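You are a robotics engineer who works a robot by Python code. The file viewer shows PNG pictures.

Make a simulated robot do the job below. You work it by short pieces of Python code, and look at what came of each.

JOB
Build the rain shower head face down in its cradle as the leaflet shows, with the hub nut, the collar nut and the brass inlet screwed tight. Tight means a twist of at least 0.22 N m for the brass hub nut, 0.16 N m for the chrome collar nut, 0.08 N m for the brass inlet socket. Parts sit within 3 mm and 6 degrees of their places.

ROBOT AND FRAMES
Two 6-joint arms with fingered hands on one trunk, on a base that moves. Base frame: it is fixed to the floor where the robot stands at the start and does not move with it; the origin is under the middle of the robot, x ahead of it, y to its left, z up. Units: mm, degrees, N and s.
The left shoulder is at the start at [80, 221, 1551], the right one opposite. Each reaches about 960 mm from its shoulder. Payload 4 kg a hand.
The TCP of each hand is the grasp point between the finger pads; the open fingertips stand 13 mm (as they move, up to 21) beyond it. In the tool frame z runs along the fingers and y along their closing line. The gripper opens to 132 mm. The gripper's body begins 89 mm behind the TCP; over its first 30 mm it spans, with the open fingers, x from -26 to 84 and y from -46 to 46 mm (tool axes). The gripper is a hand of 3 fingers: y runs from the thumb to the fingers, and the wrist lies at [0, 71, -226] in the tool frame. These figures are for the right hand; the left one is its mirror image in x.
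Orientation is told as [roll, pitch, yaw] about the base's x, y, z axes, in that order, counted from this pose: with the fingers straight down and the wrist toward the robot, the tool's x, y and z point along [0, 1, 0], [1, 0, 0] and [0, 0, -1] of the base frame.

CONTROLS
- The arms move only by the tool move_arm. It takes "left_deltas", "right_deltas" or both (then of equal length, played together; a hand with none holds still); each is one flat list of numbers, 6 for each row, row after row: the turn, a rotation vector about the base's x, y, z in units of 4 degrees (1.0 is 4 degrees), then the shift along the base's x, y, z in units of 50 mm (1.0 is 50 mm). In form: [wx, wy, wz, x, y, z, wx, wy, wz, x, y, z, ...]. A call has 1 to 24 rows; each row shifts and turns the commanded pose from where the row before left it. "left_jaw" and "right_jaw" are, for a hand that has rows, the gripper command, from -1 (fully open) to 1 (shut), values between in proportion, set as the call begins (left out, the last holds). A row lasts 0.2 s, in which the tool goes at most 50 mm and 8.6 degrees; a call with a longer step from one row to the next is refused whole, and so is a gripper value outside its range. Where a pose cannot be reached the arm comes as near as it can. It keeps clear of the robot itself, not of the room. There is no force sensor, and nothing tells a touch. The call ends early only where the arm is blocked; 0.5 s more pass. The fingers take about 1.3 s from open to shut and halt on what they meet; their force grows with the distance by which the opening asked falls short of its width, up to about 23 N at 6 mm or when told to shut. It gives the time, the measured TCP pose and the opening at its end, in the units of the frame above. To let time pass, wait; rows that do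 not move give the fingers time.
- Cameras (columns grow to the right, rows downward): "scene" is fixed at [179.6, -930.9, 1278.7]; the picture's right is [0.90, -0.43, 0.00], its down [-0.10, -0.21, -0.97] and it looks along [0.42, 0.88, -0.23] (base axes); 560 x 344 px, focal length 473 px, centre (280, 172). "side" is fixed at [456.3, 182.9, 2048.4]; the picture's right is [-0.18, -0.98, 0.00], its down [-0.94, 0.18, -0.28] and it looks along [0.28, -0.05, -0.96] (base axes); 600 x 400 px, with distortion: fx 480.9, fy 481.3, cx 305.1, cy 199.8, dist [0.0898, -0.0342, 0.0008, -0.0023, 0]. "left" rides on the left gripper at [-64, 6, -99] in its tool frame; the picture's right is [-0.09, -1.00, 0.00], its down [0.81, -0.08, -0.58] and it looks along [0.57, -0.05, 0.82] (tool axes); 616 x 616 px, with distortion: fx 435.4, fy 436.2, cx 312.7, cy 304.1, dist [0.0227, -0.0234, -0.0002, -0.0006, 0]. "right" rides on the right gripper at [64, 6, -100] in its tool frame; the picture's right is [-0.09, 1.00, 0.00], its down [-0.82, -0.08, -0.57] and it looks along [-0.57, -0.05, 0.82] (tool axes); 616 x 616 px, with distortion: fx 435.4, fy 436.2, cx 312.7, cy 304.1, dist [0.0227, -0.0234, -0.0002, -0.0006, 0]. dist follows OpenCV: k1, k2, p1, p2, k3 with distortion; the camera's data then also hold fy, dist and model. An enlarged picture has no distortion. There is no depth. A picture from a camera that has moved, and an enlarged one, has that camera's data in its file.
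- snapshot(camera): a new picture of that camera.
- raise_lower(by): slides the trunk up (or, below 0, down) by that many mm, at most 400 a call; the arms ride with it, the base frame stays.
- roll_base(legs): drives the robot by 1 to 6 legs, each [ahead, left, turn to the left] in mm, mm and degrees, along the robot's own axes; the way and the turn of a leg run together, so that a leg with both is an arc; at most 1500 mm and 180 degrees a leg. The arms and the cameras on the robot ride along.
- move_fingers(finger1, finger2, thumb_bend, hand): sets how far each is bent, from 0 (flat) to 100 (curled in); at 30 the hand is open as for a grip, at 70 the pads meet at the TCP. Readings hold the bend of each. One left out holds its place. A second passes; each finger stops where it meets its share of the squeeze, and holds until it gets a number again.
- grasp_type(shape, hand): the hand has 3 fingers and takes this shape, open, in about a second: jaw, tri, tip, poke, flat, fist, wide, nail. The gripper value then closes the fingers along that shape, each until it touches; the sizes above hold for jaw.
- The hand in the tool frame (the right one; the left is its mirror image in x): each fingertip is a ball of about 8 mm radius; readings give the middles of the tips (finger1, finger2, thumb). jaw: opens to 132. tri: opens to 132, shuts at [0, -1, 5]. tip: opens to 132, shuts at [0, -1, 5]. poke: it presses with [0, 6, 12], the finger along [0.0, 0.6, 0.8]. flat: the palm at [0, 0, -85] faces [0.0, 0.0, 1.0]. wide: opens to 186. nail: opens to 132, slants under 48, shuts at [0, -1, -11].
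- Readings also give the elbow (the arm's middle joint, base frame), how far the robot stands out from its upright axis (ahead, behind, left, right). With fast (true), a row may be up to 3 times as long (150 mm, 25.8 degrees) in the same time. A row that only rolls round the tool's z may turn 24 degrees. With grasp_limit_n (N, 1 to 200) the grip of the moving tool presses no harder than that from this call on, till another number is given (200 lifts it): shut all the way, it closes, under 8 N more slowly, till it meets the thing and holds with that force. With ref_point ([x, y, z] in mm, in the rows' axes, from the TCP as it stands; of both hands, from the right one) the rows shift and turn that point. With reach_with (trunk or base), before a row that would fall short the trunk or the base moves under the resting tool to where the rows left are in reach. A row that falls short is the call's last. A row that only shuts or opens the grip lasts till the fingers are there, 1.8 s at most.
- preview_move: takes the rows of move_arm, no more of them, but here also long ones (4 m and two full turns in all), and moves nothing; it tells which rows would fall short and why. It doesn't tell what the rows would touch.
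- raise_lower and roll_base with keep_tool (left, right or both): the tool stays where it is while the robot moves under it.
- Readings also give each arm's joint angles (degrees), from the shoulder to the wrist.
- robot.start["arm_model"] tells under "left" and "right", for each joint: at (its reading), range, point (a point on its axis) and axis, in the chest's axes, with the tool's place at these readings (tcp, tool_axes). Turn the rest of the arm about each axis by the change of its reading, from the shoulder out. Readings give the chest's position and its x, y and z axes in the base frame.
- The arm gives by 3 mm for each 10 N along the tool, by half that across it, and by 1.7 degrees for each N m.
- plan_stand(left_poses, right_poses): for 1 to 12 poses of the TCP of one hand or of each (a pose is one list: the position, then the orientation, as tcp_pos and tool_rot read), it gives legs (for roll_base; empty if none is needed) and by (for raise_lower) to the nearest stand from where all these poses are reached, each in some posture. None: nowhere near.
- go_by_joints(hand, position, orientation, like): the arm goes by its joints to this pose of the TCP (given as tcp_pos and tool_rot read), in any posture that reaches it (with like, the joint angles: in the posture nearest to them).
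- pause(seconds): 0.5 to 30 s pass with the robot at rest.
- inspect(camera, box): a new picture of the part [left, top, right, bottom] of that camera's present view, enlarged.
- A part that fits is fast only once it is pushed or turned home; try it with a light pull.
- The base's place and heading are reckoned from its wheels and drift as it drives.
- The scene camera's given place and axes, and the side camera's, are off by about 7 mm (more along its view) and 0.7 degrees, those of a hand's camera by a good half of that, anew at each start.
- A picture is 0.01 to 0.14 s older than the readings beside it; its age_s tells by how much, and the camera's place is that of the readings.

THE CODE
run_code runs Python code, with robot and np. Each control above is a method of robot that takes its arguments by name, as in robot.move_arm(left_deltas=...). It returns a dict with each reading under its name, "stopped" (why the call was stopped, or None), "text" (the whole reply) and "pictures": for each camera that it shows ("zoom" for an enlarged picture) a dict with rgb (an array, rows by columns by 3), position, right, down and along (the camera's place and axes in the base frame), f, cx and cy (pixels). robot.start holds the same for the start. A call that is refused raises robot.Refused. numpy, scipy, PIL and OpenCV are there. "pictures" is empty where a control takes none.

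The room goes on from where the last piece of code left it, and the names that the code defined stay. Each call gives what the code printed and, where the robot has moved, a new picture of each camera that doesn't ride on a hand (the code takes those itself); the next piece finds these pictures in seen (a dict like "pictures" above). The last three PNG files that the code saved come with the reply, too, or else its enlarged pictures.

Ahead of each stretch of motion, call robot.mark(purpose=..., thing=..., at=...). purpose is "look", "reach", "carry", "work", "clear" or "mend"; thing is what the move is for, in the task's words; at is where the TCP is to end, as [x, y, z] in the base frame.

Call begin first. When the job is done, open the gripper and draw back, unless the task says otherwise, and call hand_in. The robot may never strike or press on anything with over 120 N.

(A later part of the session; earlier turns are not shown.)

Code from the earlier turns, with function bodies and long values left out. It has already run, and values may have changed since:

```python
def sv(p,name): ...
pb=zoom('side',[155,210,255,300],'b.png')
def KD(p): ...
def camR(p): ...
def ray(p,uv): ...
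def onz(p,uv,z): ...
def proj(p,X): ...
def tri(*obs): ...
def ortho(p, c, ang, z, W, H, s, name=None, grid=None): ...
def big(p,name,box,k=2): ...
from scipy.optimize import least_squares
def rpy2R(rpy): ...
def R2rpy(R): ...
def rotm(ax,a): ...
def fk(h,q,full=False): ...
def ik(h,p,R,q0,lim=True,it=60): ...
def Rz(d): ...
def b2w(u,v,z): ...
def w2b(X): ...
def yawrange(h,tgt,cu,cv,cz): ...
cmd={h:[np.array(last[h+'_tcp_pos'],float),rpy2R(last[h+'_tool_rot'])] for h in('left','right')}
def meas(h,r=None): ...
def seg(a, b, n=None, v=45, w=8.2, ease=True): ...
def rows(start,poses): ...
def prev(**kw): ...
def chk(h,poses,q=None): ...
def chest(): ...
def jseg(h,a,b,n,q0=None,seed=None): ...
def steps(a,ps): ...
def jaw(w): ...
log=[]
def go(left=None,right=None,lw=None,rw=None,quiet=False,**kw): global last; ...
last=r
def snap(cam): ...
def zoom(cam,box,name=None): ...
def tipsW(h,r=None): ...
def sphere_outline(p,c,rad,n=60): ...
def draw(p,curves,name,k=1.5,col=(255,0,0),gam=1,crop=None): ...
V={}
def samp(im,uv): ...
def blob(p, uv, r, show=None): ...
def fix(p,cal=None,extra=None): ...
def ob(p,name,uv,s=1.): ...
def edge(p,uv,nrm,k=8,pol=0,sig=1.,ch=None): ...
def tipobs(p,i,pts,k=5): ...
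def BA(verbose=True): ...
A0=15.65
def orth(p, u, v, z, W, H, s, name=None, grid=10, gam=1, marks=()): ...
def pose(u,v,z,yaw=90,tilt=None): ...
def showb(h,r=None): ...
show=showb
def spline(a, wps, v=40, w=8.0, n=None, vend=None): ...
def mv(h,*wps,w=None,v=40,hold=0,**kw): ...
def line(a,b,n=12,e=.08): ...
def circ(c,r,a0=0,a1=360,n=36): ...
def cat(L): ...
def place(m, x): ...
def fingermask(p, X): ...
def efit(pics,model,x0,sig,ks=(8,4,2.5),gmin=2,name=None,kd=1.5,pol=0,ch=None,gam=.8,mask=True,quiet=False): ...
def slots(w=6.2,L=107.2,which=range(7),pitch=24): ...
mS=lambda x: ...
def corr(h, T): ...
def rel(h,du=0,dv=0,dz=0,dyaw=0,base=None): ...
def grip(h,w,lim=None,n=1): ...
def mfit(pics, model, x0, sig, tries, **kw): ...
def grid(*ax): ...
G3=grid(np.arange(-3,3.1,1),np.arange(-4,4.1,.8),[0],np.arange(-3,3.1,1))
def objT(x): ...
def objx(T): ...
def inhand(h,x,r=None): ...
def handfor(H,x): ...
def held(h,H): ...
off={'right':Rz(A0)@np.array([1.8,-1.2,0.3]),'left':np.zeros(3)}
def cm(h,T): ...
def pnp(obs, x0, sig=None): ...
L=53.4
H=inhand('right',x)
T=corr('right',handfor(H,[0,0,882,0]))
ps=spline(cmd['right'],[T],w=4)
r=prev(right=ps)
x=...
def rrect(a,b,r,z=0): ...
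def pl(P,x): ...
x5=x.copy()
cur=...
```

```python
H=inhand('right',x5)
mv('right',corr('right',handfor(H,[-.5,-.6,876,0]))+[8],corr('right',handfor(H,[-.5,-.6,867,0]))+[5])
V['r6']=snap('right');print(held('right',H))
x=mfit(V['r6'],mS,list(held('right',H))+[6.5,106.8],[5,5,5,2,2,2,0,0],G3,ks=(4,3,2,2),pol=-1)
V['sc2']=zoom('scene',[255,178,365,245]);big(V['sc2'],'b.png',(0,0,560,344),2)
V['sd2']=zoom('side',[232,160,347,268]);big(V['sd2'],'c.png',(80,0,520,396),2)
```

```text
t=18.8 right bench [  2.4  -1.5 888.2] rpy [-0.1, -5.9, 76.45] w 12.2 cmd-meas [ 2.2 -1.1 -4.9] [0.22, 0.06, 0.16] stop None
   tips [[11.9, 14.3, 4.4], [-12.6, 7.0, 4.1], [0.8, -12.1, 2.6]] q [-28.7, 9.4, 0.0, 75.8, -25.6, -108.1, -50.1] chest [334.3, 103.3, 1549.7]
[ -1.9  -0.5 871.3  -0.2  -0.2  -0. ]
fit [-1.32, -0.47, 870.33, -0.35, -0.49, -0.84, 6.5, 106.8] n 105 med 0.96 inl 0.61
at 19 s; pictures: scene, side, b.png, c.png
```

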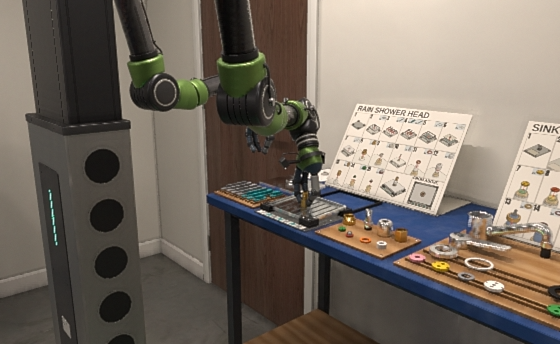

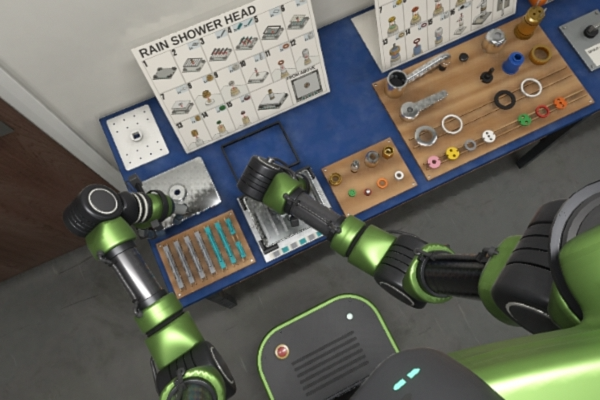

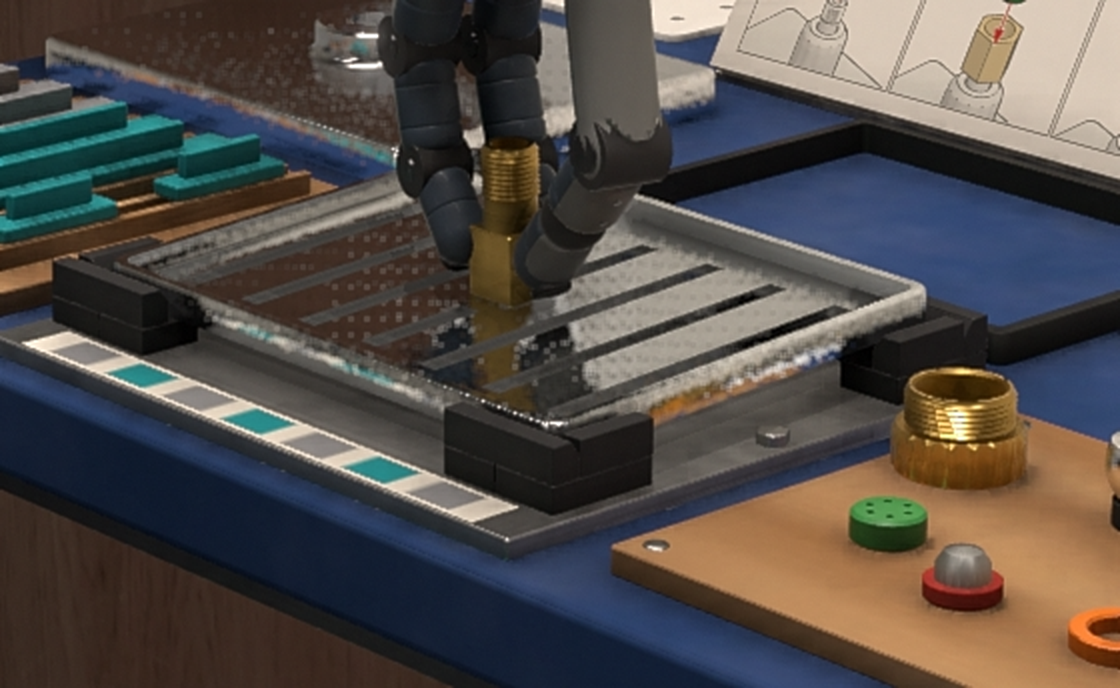

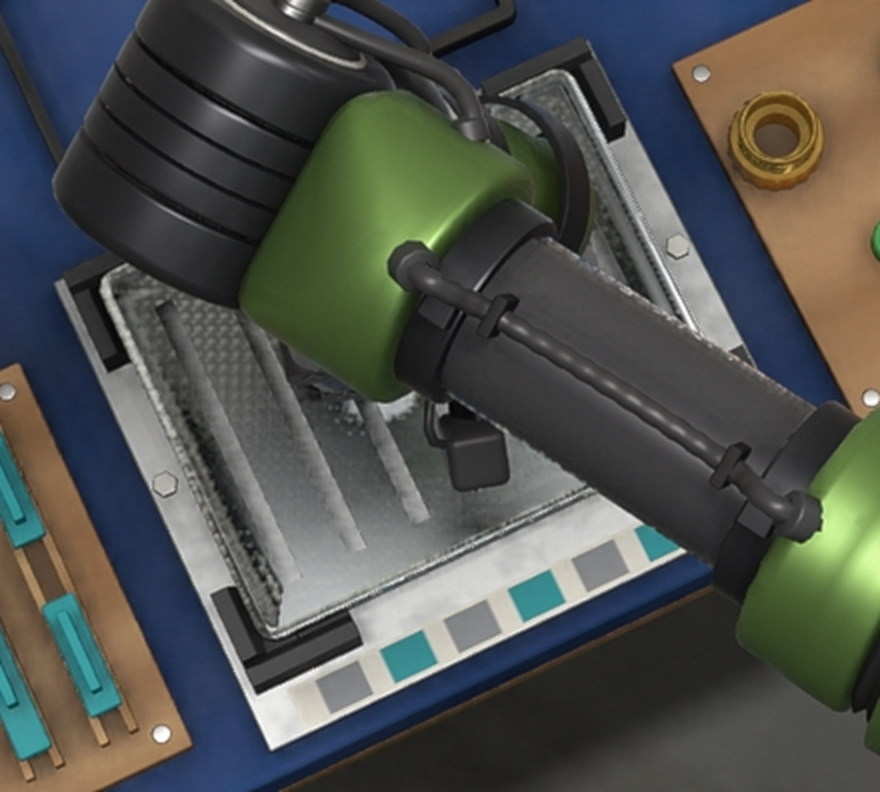

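```python
sv(V['r6'],'c.png')
x=pnp([(V['sd2'],m,(np.array(uv)/2+[80,0])) for m,uv in[((L,72,0),(167,303)),((-L,72,0),(293,579)),((-L,48,0),(357,549)),((-L,24,0),(422,520))]]+[(V['sc2'],m,np.array(uv)/2) for m,uv in[((0,0,42.5),(511,144)),((L,-24,0),(652,248)),((L,-48,0),(714,267)),((L,-72,0),(778,289)),((-L,48,0),(252,301)),((-L,24,0),(310,322))]],[0,0,870,0,0,-3])
cur=[pl(rrect(70,90,6,8),x[:6]),pl(rrect(70,90,6,-2.5),x[:6]),pl(circ((0,0,42.5),7)[0],x[:6])]+[pl(np.array(rrect(53.4,3.2,.1))+[0,v,0],x[:6]) for v in(72,48,24)]
draw(fix(V['sd2']),cur,'a.png',k=2,crop=(80,0,520,396));draw(fix(V['sc2']),cur,'b.png',k=2,gam=.6)
```

```text
pnp [4.48, 13.29, 874.68, 11.05, 24.5, -12.5] rms 9.16
at 19 s; pictures: c.png, a.png, b.png
```

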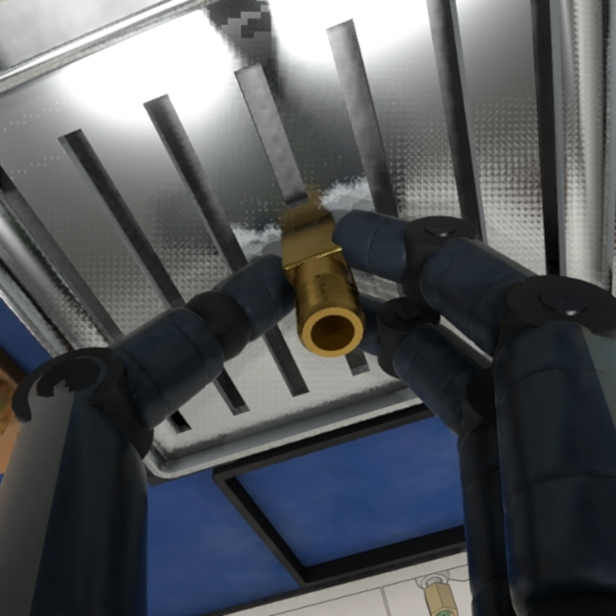

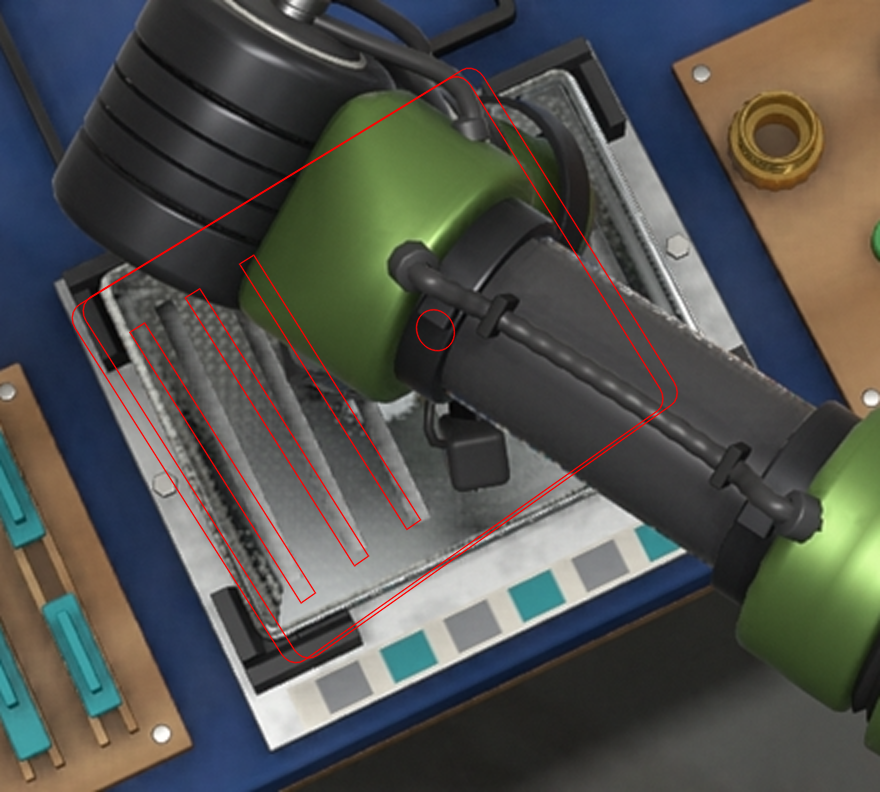

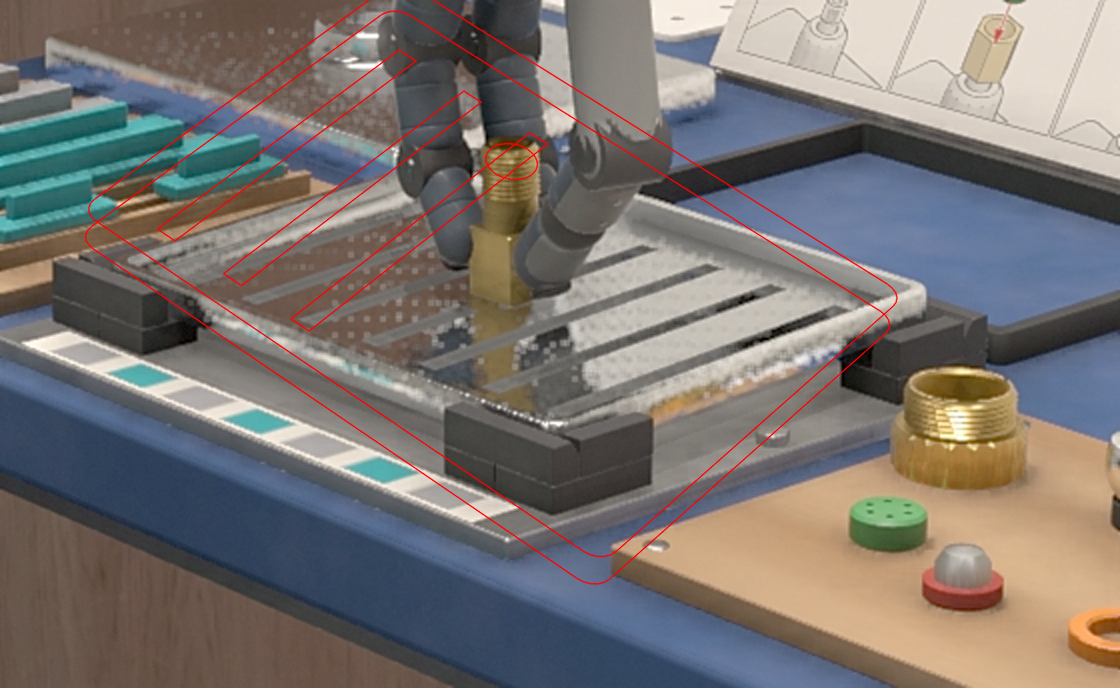

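```python
x6=pnp([(V['r6'],m,np.array(uv)) for m,uv in[((-L,-48,0),(70,134)),((-L,-24,0),(156,100)),((-53,0,0),(248,68)),((-L,24,0),(340,24)),((L,-72,0),(183,431)),((L,-48,0),(241,413)),((L,-24,0),(301,393)),((53,0,0),(361,372)),((0,0,42.5),(332,332))]],[0,0,870,0,0,0])
x6=efit(V['r6'],mS,list(x6)+[6.5,106.8],[3,3,3,2,1,1,0,0],ks=(3,2,2))
x=pnp([(V['sd2'],m,(np.array(uv)/2+[80,0])) for m,uv in[((L,72,0),(167,303)),((-L,72,0),(293,579)),((-L,48,0),(357,549)),((-L,24,0),(422,520))]]+[(V['sc2'],m,np.array(uv)/2) for m,uv in[((0,0,42.5),(511,144)),((L,0,0),(652,248)),((L,-24,0),(714,267)),((L,-48,0),(778,289)),((-L,48,0),(252,301)),((-L,24,0),(310,322))]],[0,0,870,0,0,-3])
cur=[pl(rrect(70,90,6,8),x[:6]),pl(rrect(70,90,6,-2.5),x[:6]),pl(circ((0,0,42.5),7)[0],x[:6])]+[pl(np.array(rrect(53.4,3.2,.1))+[0,v,0],x[:6]) for v in(72,48,24)]
draw(fix(V['sd2']),cur,'a.png',k=2,crop=(80,0,520,396));draw(fix(V['sc2']),cur,'b.png',k=2,gam=.6)
orth(V['sd1'],0,0,874.5,220,190,5,'c.png',gam=.6,grid=5)
```

```text
pnp [-0.98, -0.21, 871.2, -0.05, -0.46, -2.89] rms 1.02
fit [-1.53, -0.16, 871.78, 0.17, -0.13, -3.27, 6.5, 106.8] n 131 med 0.27 inl 0.83
pnp [1.57, 0.32, 872.23, -0.05, -0.35, -2.41] rms 0.54
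at 19 s; pictures: a.png, b.png, c.png
```

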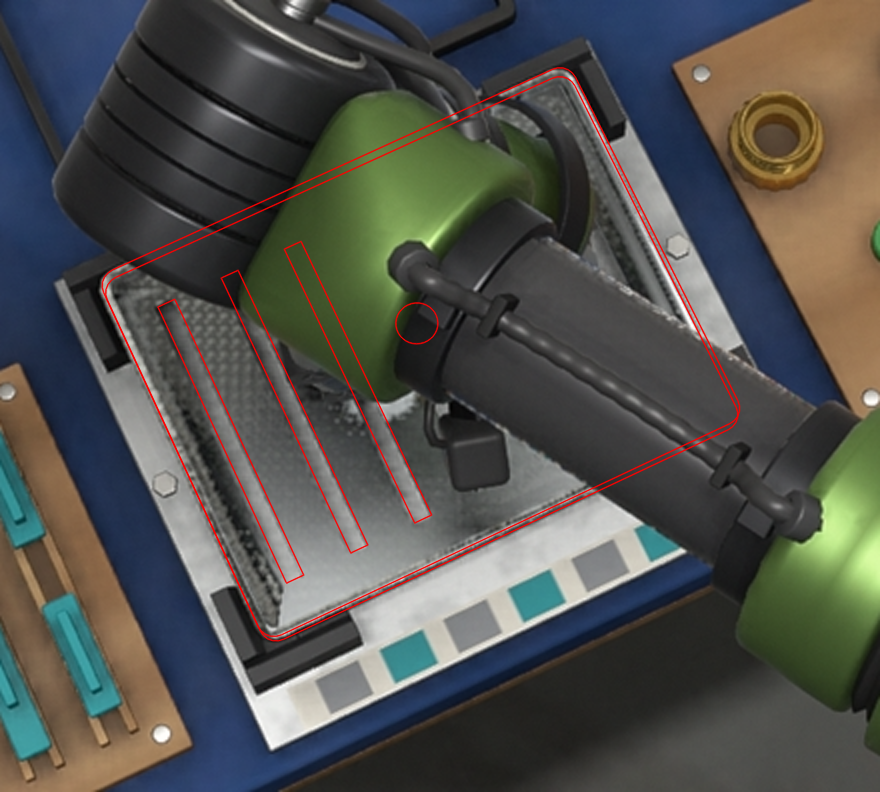

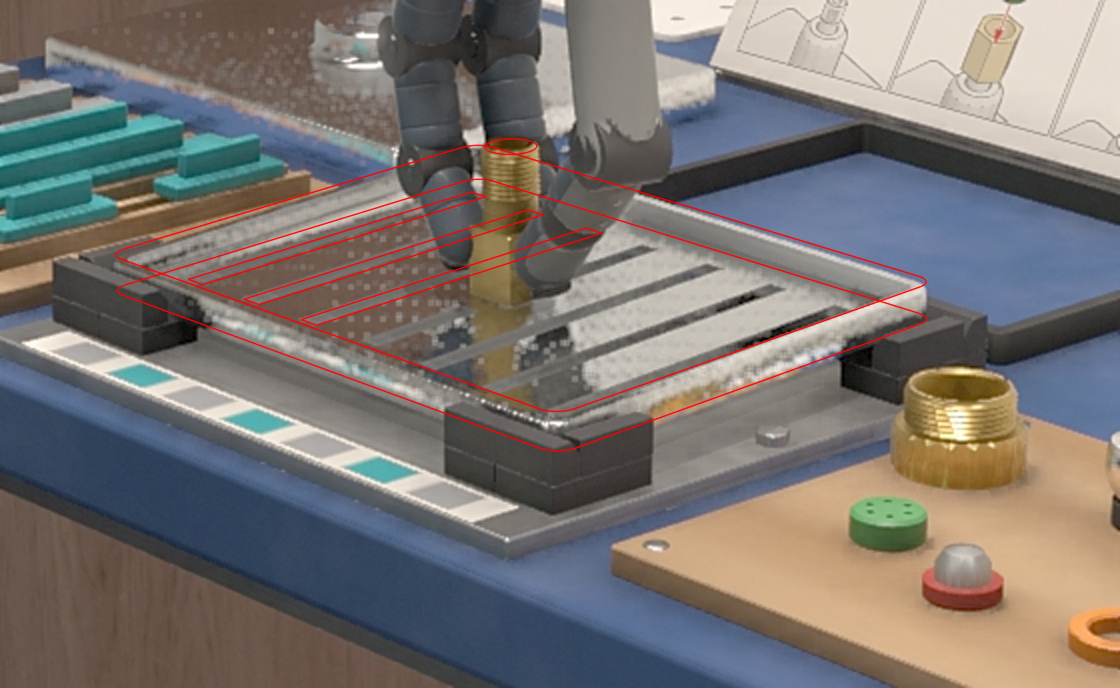

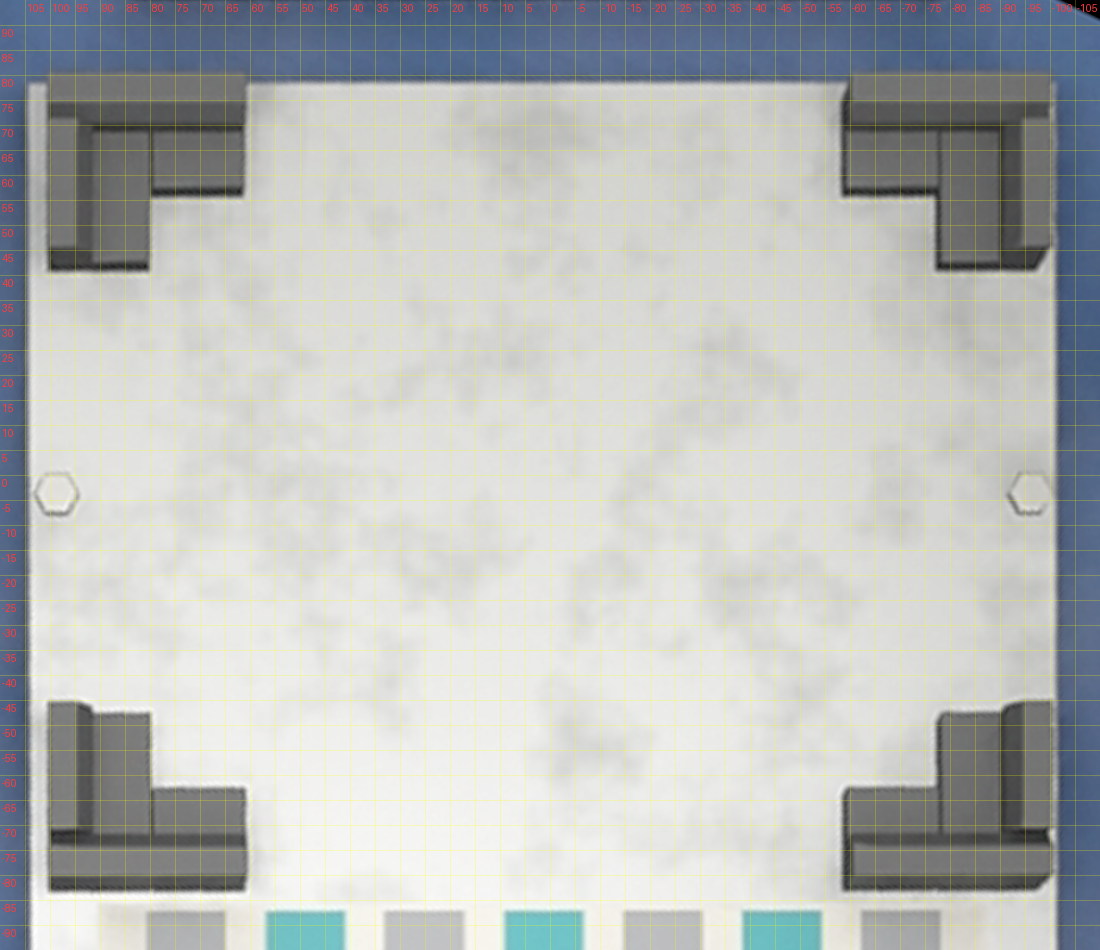

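```python
H=inhand('right',x6);off['right']=Rz(A0)@np.array([1.2,-1.2,-.4])
robot.mark(purpose='work',thing='face plate',at=list(handfor(H,[-3,-.3,867.5,0])[0]))
mv('right',cm('right',handfor(H,[-3.8,-.4,871,0,0,-1.5]))+[3],cm('right',handfor(H,[-3.5,-.4,867.3,0,0,.3]))+[3])
V['r7']=snap('right');print(held('right',H))
x=mfit(V['r7'],mS,list(held('right',H))+[6.5,106.8],[5,5,5,2,2,2,0,0],G3,ks=(4,3,2,2),name='a.png')
V['sc2']=zoom('scene',[255,178,365,245]);big(V['sc2'],'b.png',(0,0,560,344),2)
V['sd2']=zoom('side',[232,160,347,268]);big(V['sd2'],'c.png',(80,0,520,396),2)
```

```text
t=20.0 right bench [  1.1  -2.1 884.5] rpy [3.3, -5.2, 75.95] w 12.1 cmd-meas [ 1.5 -0.9 -1.5] [0.0, 0.12, -0.0] stop None
   tips [[11.9, 14.3, 4.4], [-12.6, 7.0, 4.1], [0.8, -12.1, 2.6]] q [-27.9, 11.4, 0.0, 72.7, -24.5, -109.3, -51.7] chest [336.0, 103.6, 1550.1]
[ -3.8  -0.7 868.4   0.   -0.    0.2]
fit [-1.47, 0.06, 868.34, 0.11, -0.13, -0.35, 6.5, 106.8] n 128 med 0.46 inl 0.78
at 20 s; pictures: scene, side, a.png, b.png, c.png
```

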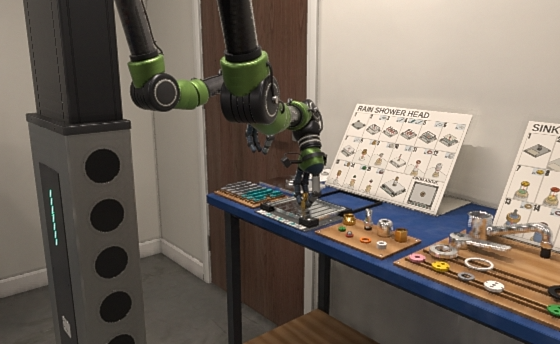

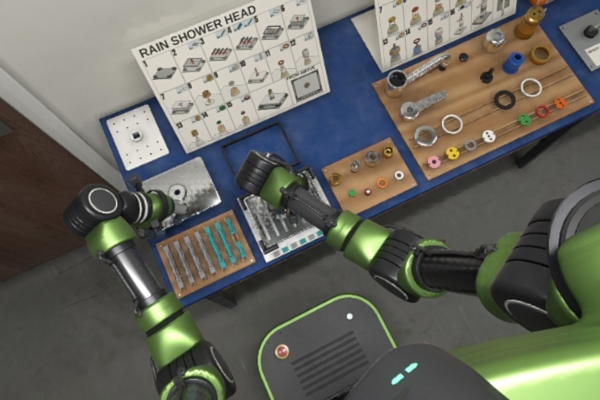

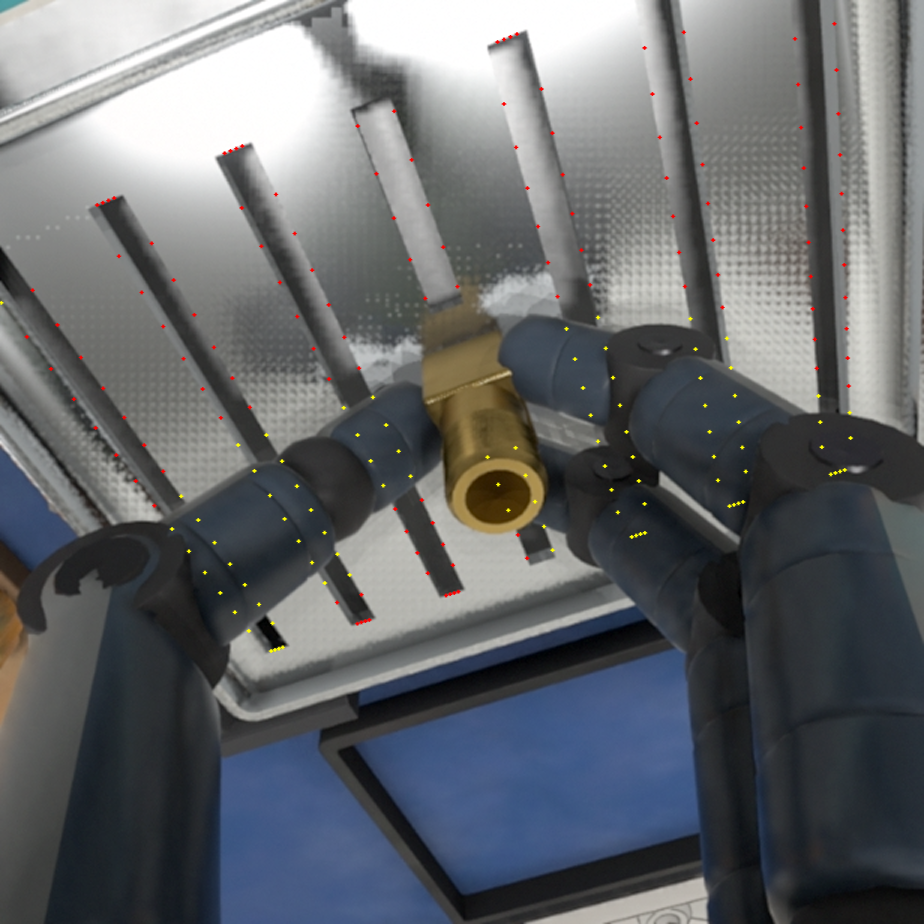

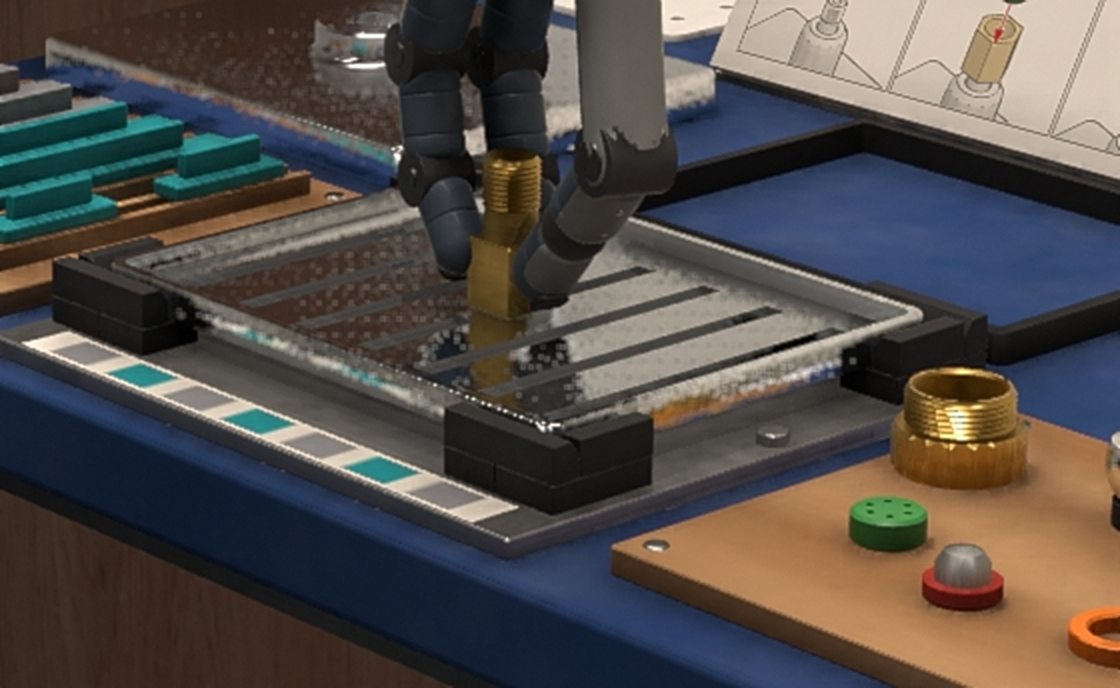

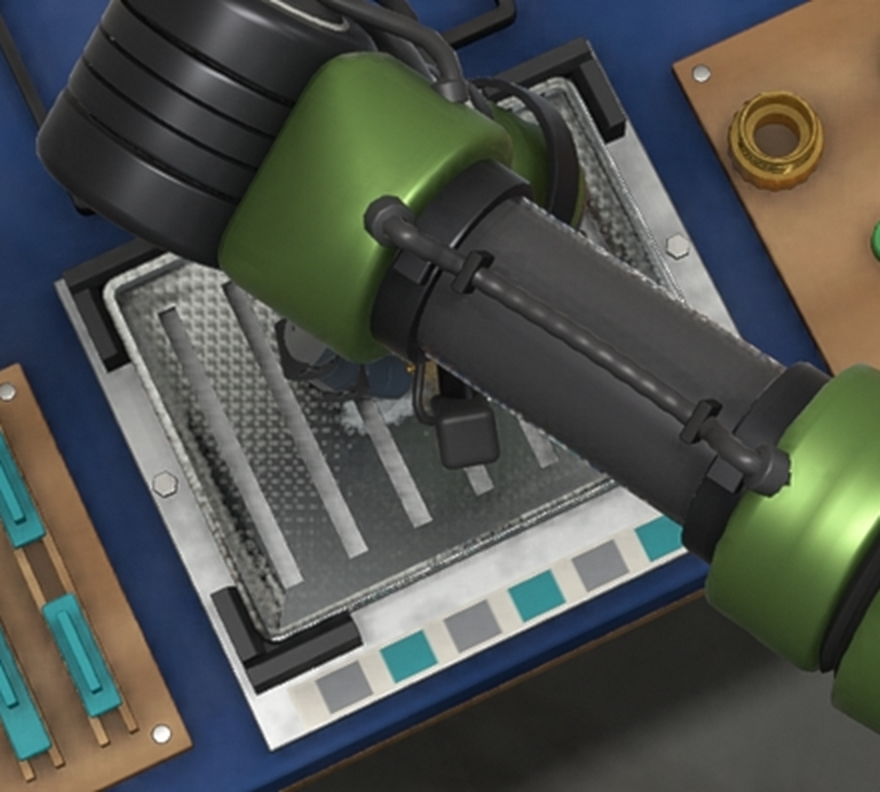

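```python
robot.mark(purpose='clear',thing='face plate',at=list(b2w(-30,-250,975)))
a=rel('right',dz=50)+[28]
ps=[cmd['right']]*3+spline(cmd['right'],[a,cm('right',pose(-5,-50,975,90)),cm('right',pose(-30,-250,975,90))])
print(chk('right',ps))
go(right=ps,rw=44)
V['r8']=snap('right');sv(V['r8'],'a.png')
V['sd3']=zoom('side',[232,160,347,268]);V['sc3']=zoom('scene',[255,178,365,245])
xp=efit([V['sd3']],mS,[0,0,868,0,0,0,6.5,106.8],[3,3,0,2,0,0,0,0],ks=(3,2,2),name='b.png',kd=2)
big(V['sc3'],'c.png',(0,0,560,344),2)
```

```text
([0.0, 0.0, 0.0, 0.0, 1.0, 8.6, 2.7, 0.0, 0.0, 0.0, 0.0, 0.0, 0.0], array([  2.4,  -6.1,   0. , 106.9, -40.4, -97.1, -98.4]))
t=22.6 right bench [  2.1  -2.1 924.6] rpy [3.3, -5.2, 75.95] w 45.6 cmd-meas [ -30.9 -249.1   50. ] [-5.58, -2.64, 13.89] stop None
   tips [[12.3, 28.9, 5.5], [-11.2, 30.2, 5.1], [-0.5, -30.9, 4.7]] q [-27.8, 10.3, 0.0, 80.6, -25.8, -115.5, -55.0] chest [336.3, 103.7, 1550.0]
fit [0.05, -0.25, 868.0, 0.03, 0.0, 0.0, 6.5, 106.8] n 182 med 0.51 inl 0.69
at 23 s; pictures: scene, side, a.png, b.png, c.png
```

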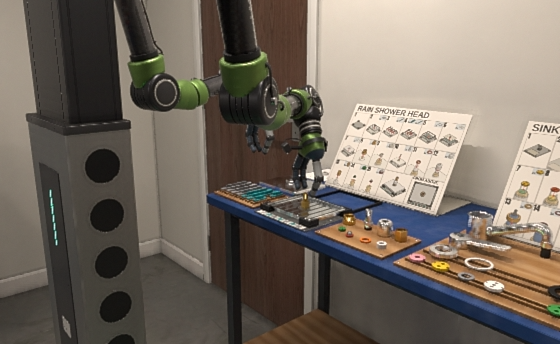

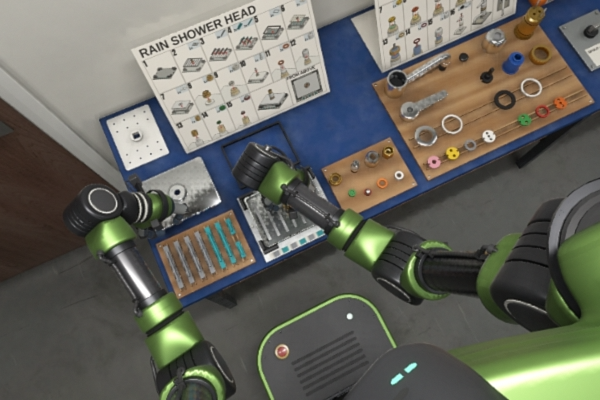

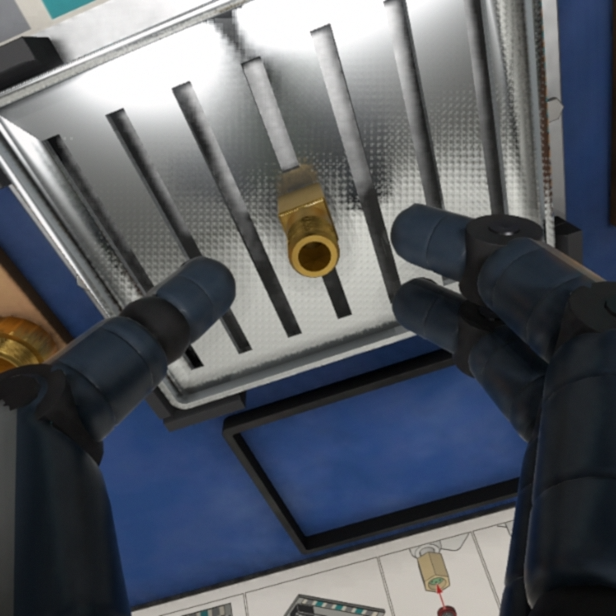

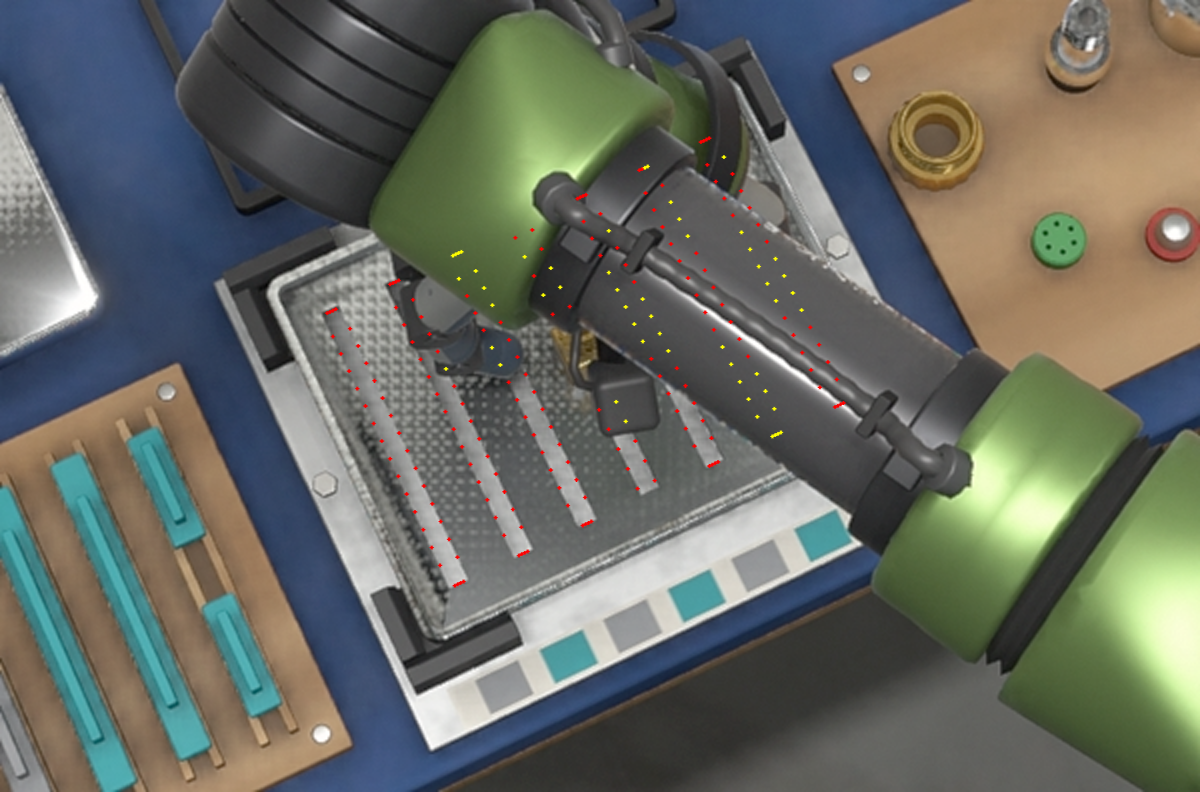

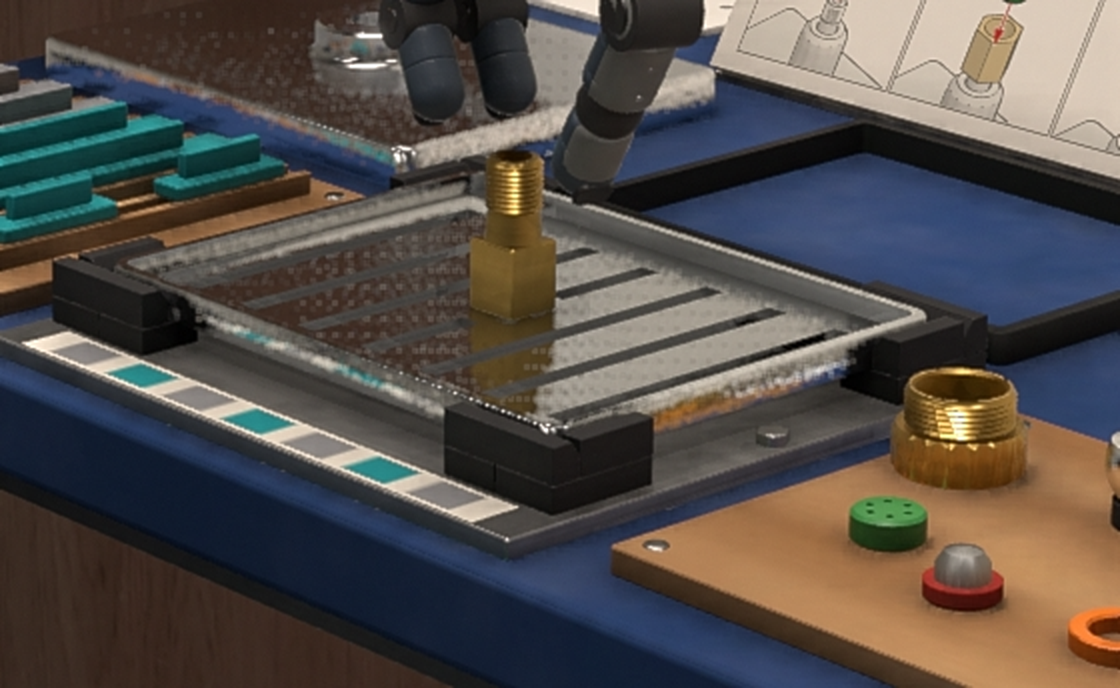

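```python
print(last['text'])
r=robot.preview_move(right_deltas=[0,0,0,0,0,0]);print(r['text']);print(tipsW('right'))
x8=mfit(V['r8'],mS,[0,0,868,0,0,0,6.5,106.8],[5,5,5,2,2,2,0,0],G3,ks=(4,3,2,2))
```

```text
time: 22.6
left_tcp_pos: [759.1, 445.2, 986.3]
left_tool_rot: [0.3, 0.1, 106.1]
left_gripper_width: 25.5
left_shape: jaw
left_bend: [63.0, 63.0, 62.0]
left_fingertips: [[-12.8, 21.0, 4.9], [12.9, 20.0, 5.1], [-0.4, -21.5, 3.8]]
left_joint angles: [8.0, 7.3, 0.0, 94.2, 40.9, -104.1, 91.4]
left_elbow: [425.7, 369.9, 1184.2]
right_tcp_pos: [783.8, 172.9, 924.6]
right_tool_rot: [3.3, -5.2, 91.6]
right_gripper_width: 45.6
right_shape: jaw
right_bend: [57.0, 57.0, 56.0]
right_fingertips: [[12.3, 28.9, 5.5], [-11.2, 30.2, 5.1], [-0.5, -30.9, 4.7]]
right_joint angles: [-27.8, 10.3, 0.0, 80.6, -25.8, -115.5, -55.0]
right_elbow: [548.6, -17.7, 1188.5]
right hand out of reach, approached as far as the arm can: row 6 (row 6: joint 5 at its end (1 is at the shoulder); short by 28.0 mm and 5.0 degrees)
right joints allow a turn about the tool's z of: [0.0, -120.0]
trunk travel left (down, up): [-803.0, 37.0]
robot x, y, heading: [331.3, 100.4, 16.4]
stands out: [595.0, 290.0, 338.0, 317.0]
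chest position: [336.3, 103.7, 1550.0]
chest axes: [[0.96, 0.2798, -0.0021], [-0.2798, 0.96, -0.0006], [0.0019, 0.0011, 1.0]]
every row is in reach
right fingertips at the last pose, as now bent (base frame): [[771.0, 201.0, 923.0], [795.0, 202.0, 921.0], [785.0, 141.0, 917.0]]
[[770.4 201.8 922.5]
 [793.8 203.8 921.6]
 [784.9 142.6 917.1]]
fit [-2.94, -1.35, 869.3, 0.08, -0.2, -0.37, 6.5, 106.8] n 173 med 0.26 inl 0.81
at 23 s; pictures: scene, side
```

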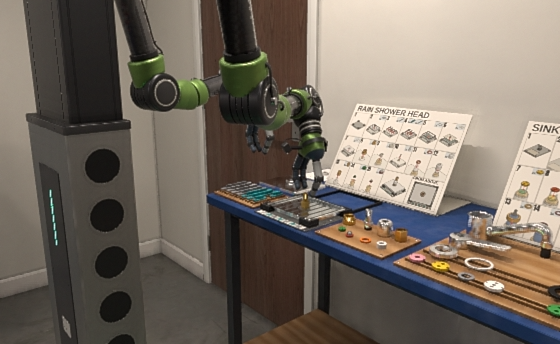

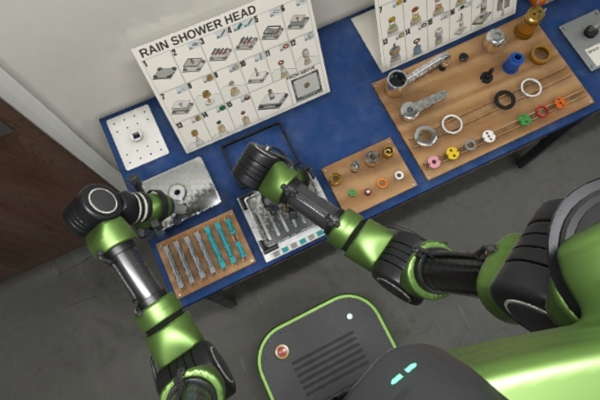

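```python
cmd['right']=cm('right',list(meas('right')))
def go(left=None,right=None,lw=None,rw=None,quiet=False,**kw):
    global last
    P={h:ps for h,ps in(('left',left),('right',right)) if ps is not None}
    n=max(len(p) for p in P.values())
    for h in P: P[h]=list(P[h])+[P[h][-1]]*(n-len(P[h]))
    for i in range(0,n,24):
        a={h+'_deltas':rows(cmd[h],P[h][i:i+24]) for h in P}
        if any(abs(x)>1e-6 for v_ in a.values() for x in v_):
            t=robot.preview_move(**a)['text']
            if 'every row is in reach' not in t: print(t);raise RuntimeError('reach')
        a.update(kw)
        if lw is not None:a['left_jaw']=jaw(lw)
        if rw is not None:a['right_jaw']=jaw(rw)
        r=robot.move_arm(**a);last=r;log.append(r)
        for h in P: cmd[h]=[x.copy() for x in P[h][i:i+24][-1][:2]]
        if r['stopped'] or 'out of reach' in r['text']:
            print('STOPPED',r['text'])
            for h in P: cmd[h]=cm(h,list(meas(h)))
            raise RuntimeError('stopped')
    if not quiet:
        for h in P: show(h)
    return r
def mv(h,*wps,w=None,v=40,hold=0,pre=0,**kw):
    ps=[cmd[h]]*pre+spline(cmd[h],wps,v=v);ps+=[ps[-1]]*hold
    return go(**{h:ps,h[0]+'w':w},**kw)
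def rect(a,b,z=0): return np.array([(a,b,z),(-a,b,z),(-a,-b,z),(a,-b,z),(a,b,z)],float)
def stripc(x,Lf=56.5,Lr=42,hr=8,tf=3):
    return [pl(rect(Lf,6,0),x),pl(rect(Lf,6,-tf),x),pl(rect(Lr,1.75,hr),x),pl(rect(Lr,1.75,0),x)]
V['sc4']=zoom('scene',[210,168,303,225])
cur=[]
for v in(311,284,257,230,203,176):cur+=stripc([-12,v,866,0])
for u in(-12+33,-12-33):cur+=stripc([u,149,866,0],21.5,14)
draw(fix(V['sc4']),cur,'a.png',k=2.4,gam=.7,crop=(20,60,500,260))
orth(V['l0'],-12,230,866,200,150,5.5,'b.png');orth(pb,-12,230,866,200,150,5.5,'c.png')
```

```text
at 23 s; pictures: a.png, b.png, c.png
```

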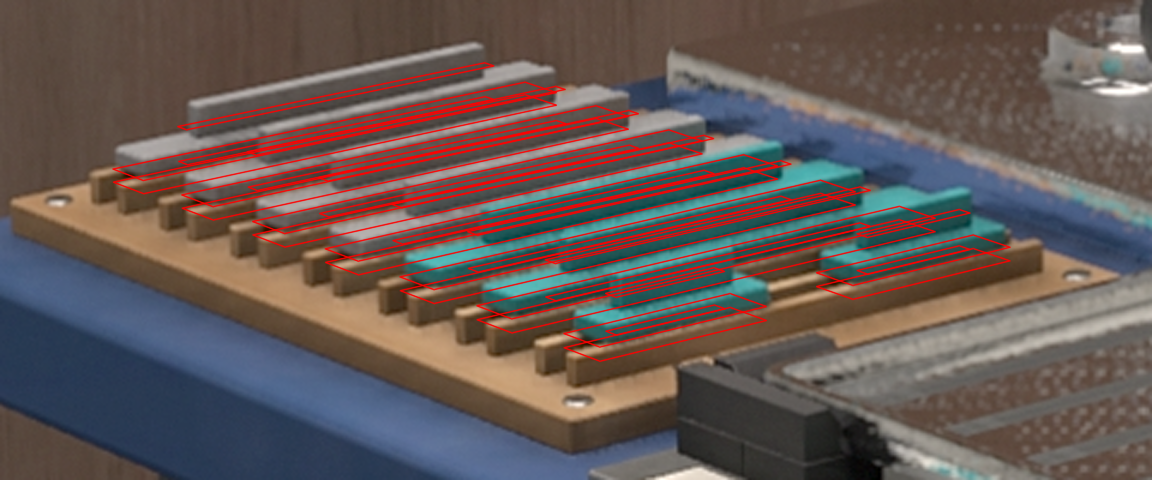

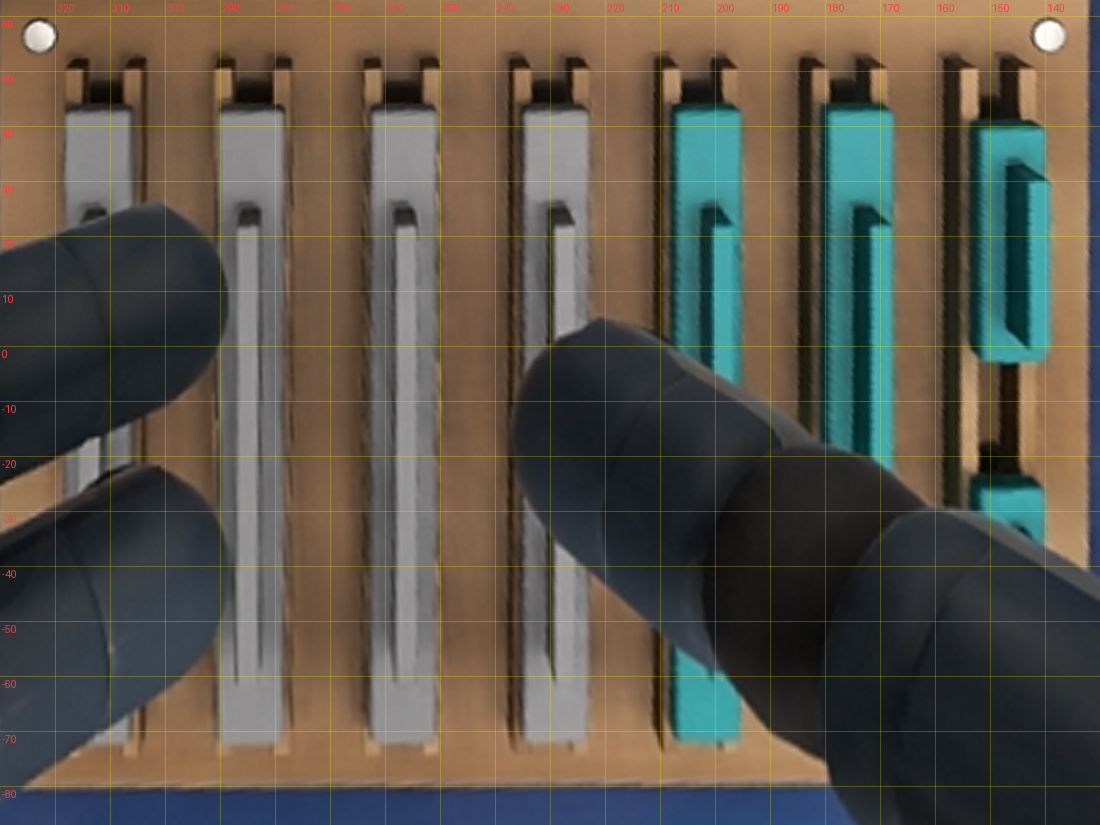

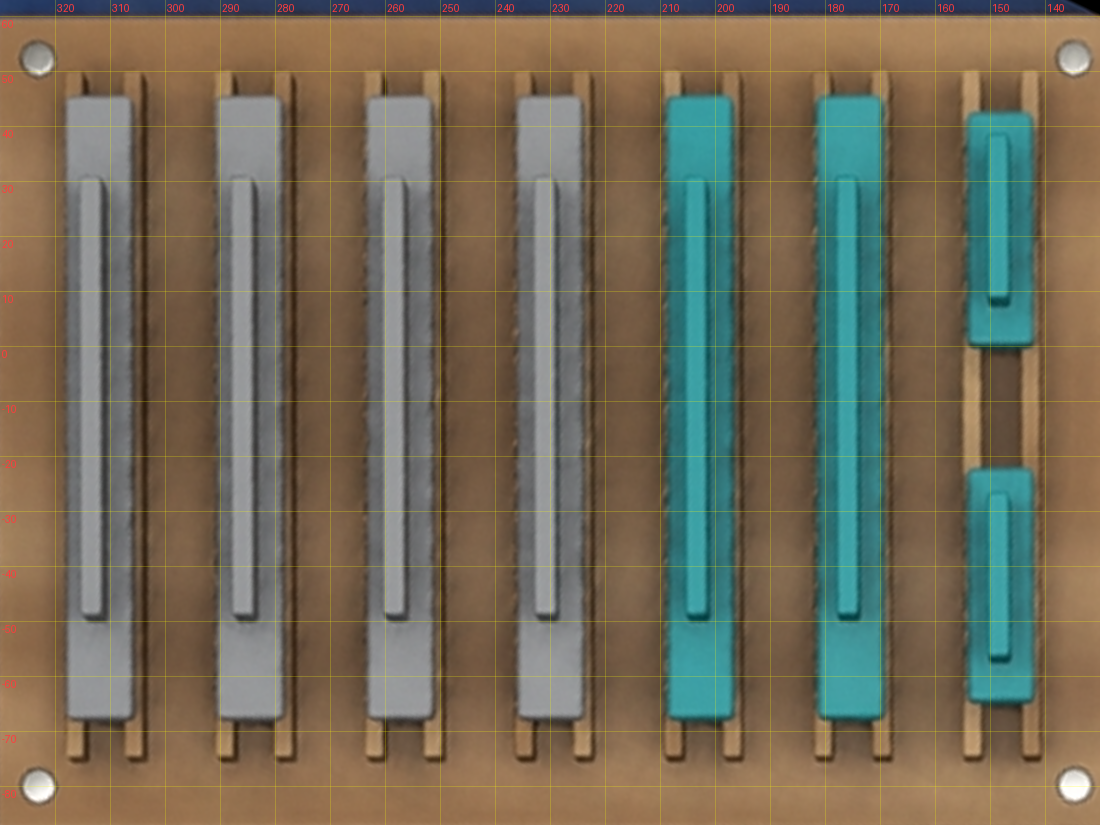

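```python
def rectm(a,b,z,n=10,ends=(1,1),sides=(1,1),e=.06):
    S=[]
    if sides[0]:S.append(line((-a,b,z),(a,b,z),n,e))
    if sides[1]:S.append(line((a,-b,z),(-a,-b,z),n,e))
    if ends[0]:S.append(line((a,b,z),(a,-b,z),4,.25))
    if ends[1]:S.append(line((-a,-b,z),(-a,b,z),4,.25))
    return cat(S)
def mRack(x):
    u,v,z,yaw,pitch,Lf,wf,Lr,wr,hr=x;S=[]
    for i in range(6):
        for m in(rectm(Lf,wf,0),rectm(Lr,wr,hr)):S.append((m[0]+[0,(3-i)*pitch,0],m[1]))
    return place(cat(S),[u,v,z,yaw])
x0=[-12,229.7,870,0,27.25,56,5.8,40,1.8,8]
xa=efit([V['l0t']],mRack,x0,[2,2,0,1,.3,1,.5,1,.5,1],ks=(4,2,2),name='a.png')
xa=efit([V['l0'],V['l0t'],pb],mRack,xa,[2,2,2,1,.3,1,.5,1,.5,1],ks=(3,2,2))
cur=[]
for i in(0,3,5):cur+=stripc([xa[0],xa[1]+(3-i)*xa[4],xa[2],0],xa[5],xa[7],xa[9],4)
for u in(xa[0]+32.3,xa[0]-32.3):cur+=stripc([u,xa[1]-3*xa[4],xa[2],0],21,15,xa[9],4)
draw(fix(V['sc4']),cur,'b.png',k=2.8,gam=.7,crop=(20,60,500,260))
```

```text
fit [-12.35, 229.49, 870.0, 0.04, 27.26, 56.41, 5.75, 39.44, 1.74, 8.08] n 174 med 0.25 inl 0.99
fit [-11.98, 229.6, 870.52, 0.06, 27.2, 56.24, 5.72, 39.27, 1.7, 8.12] n 699 med 0.25 inl 0.98
at 23 s; pictures: a.png, b.png
```

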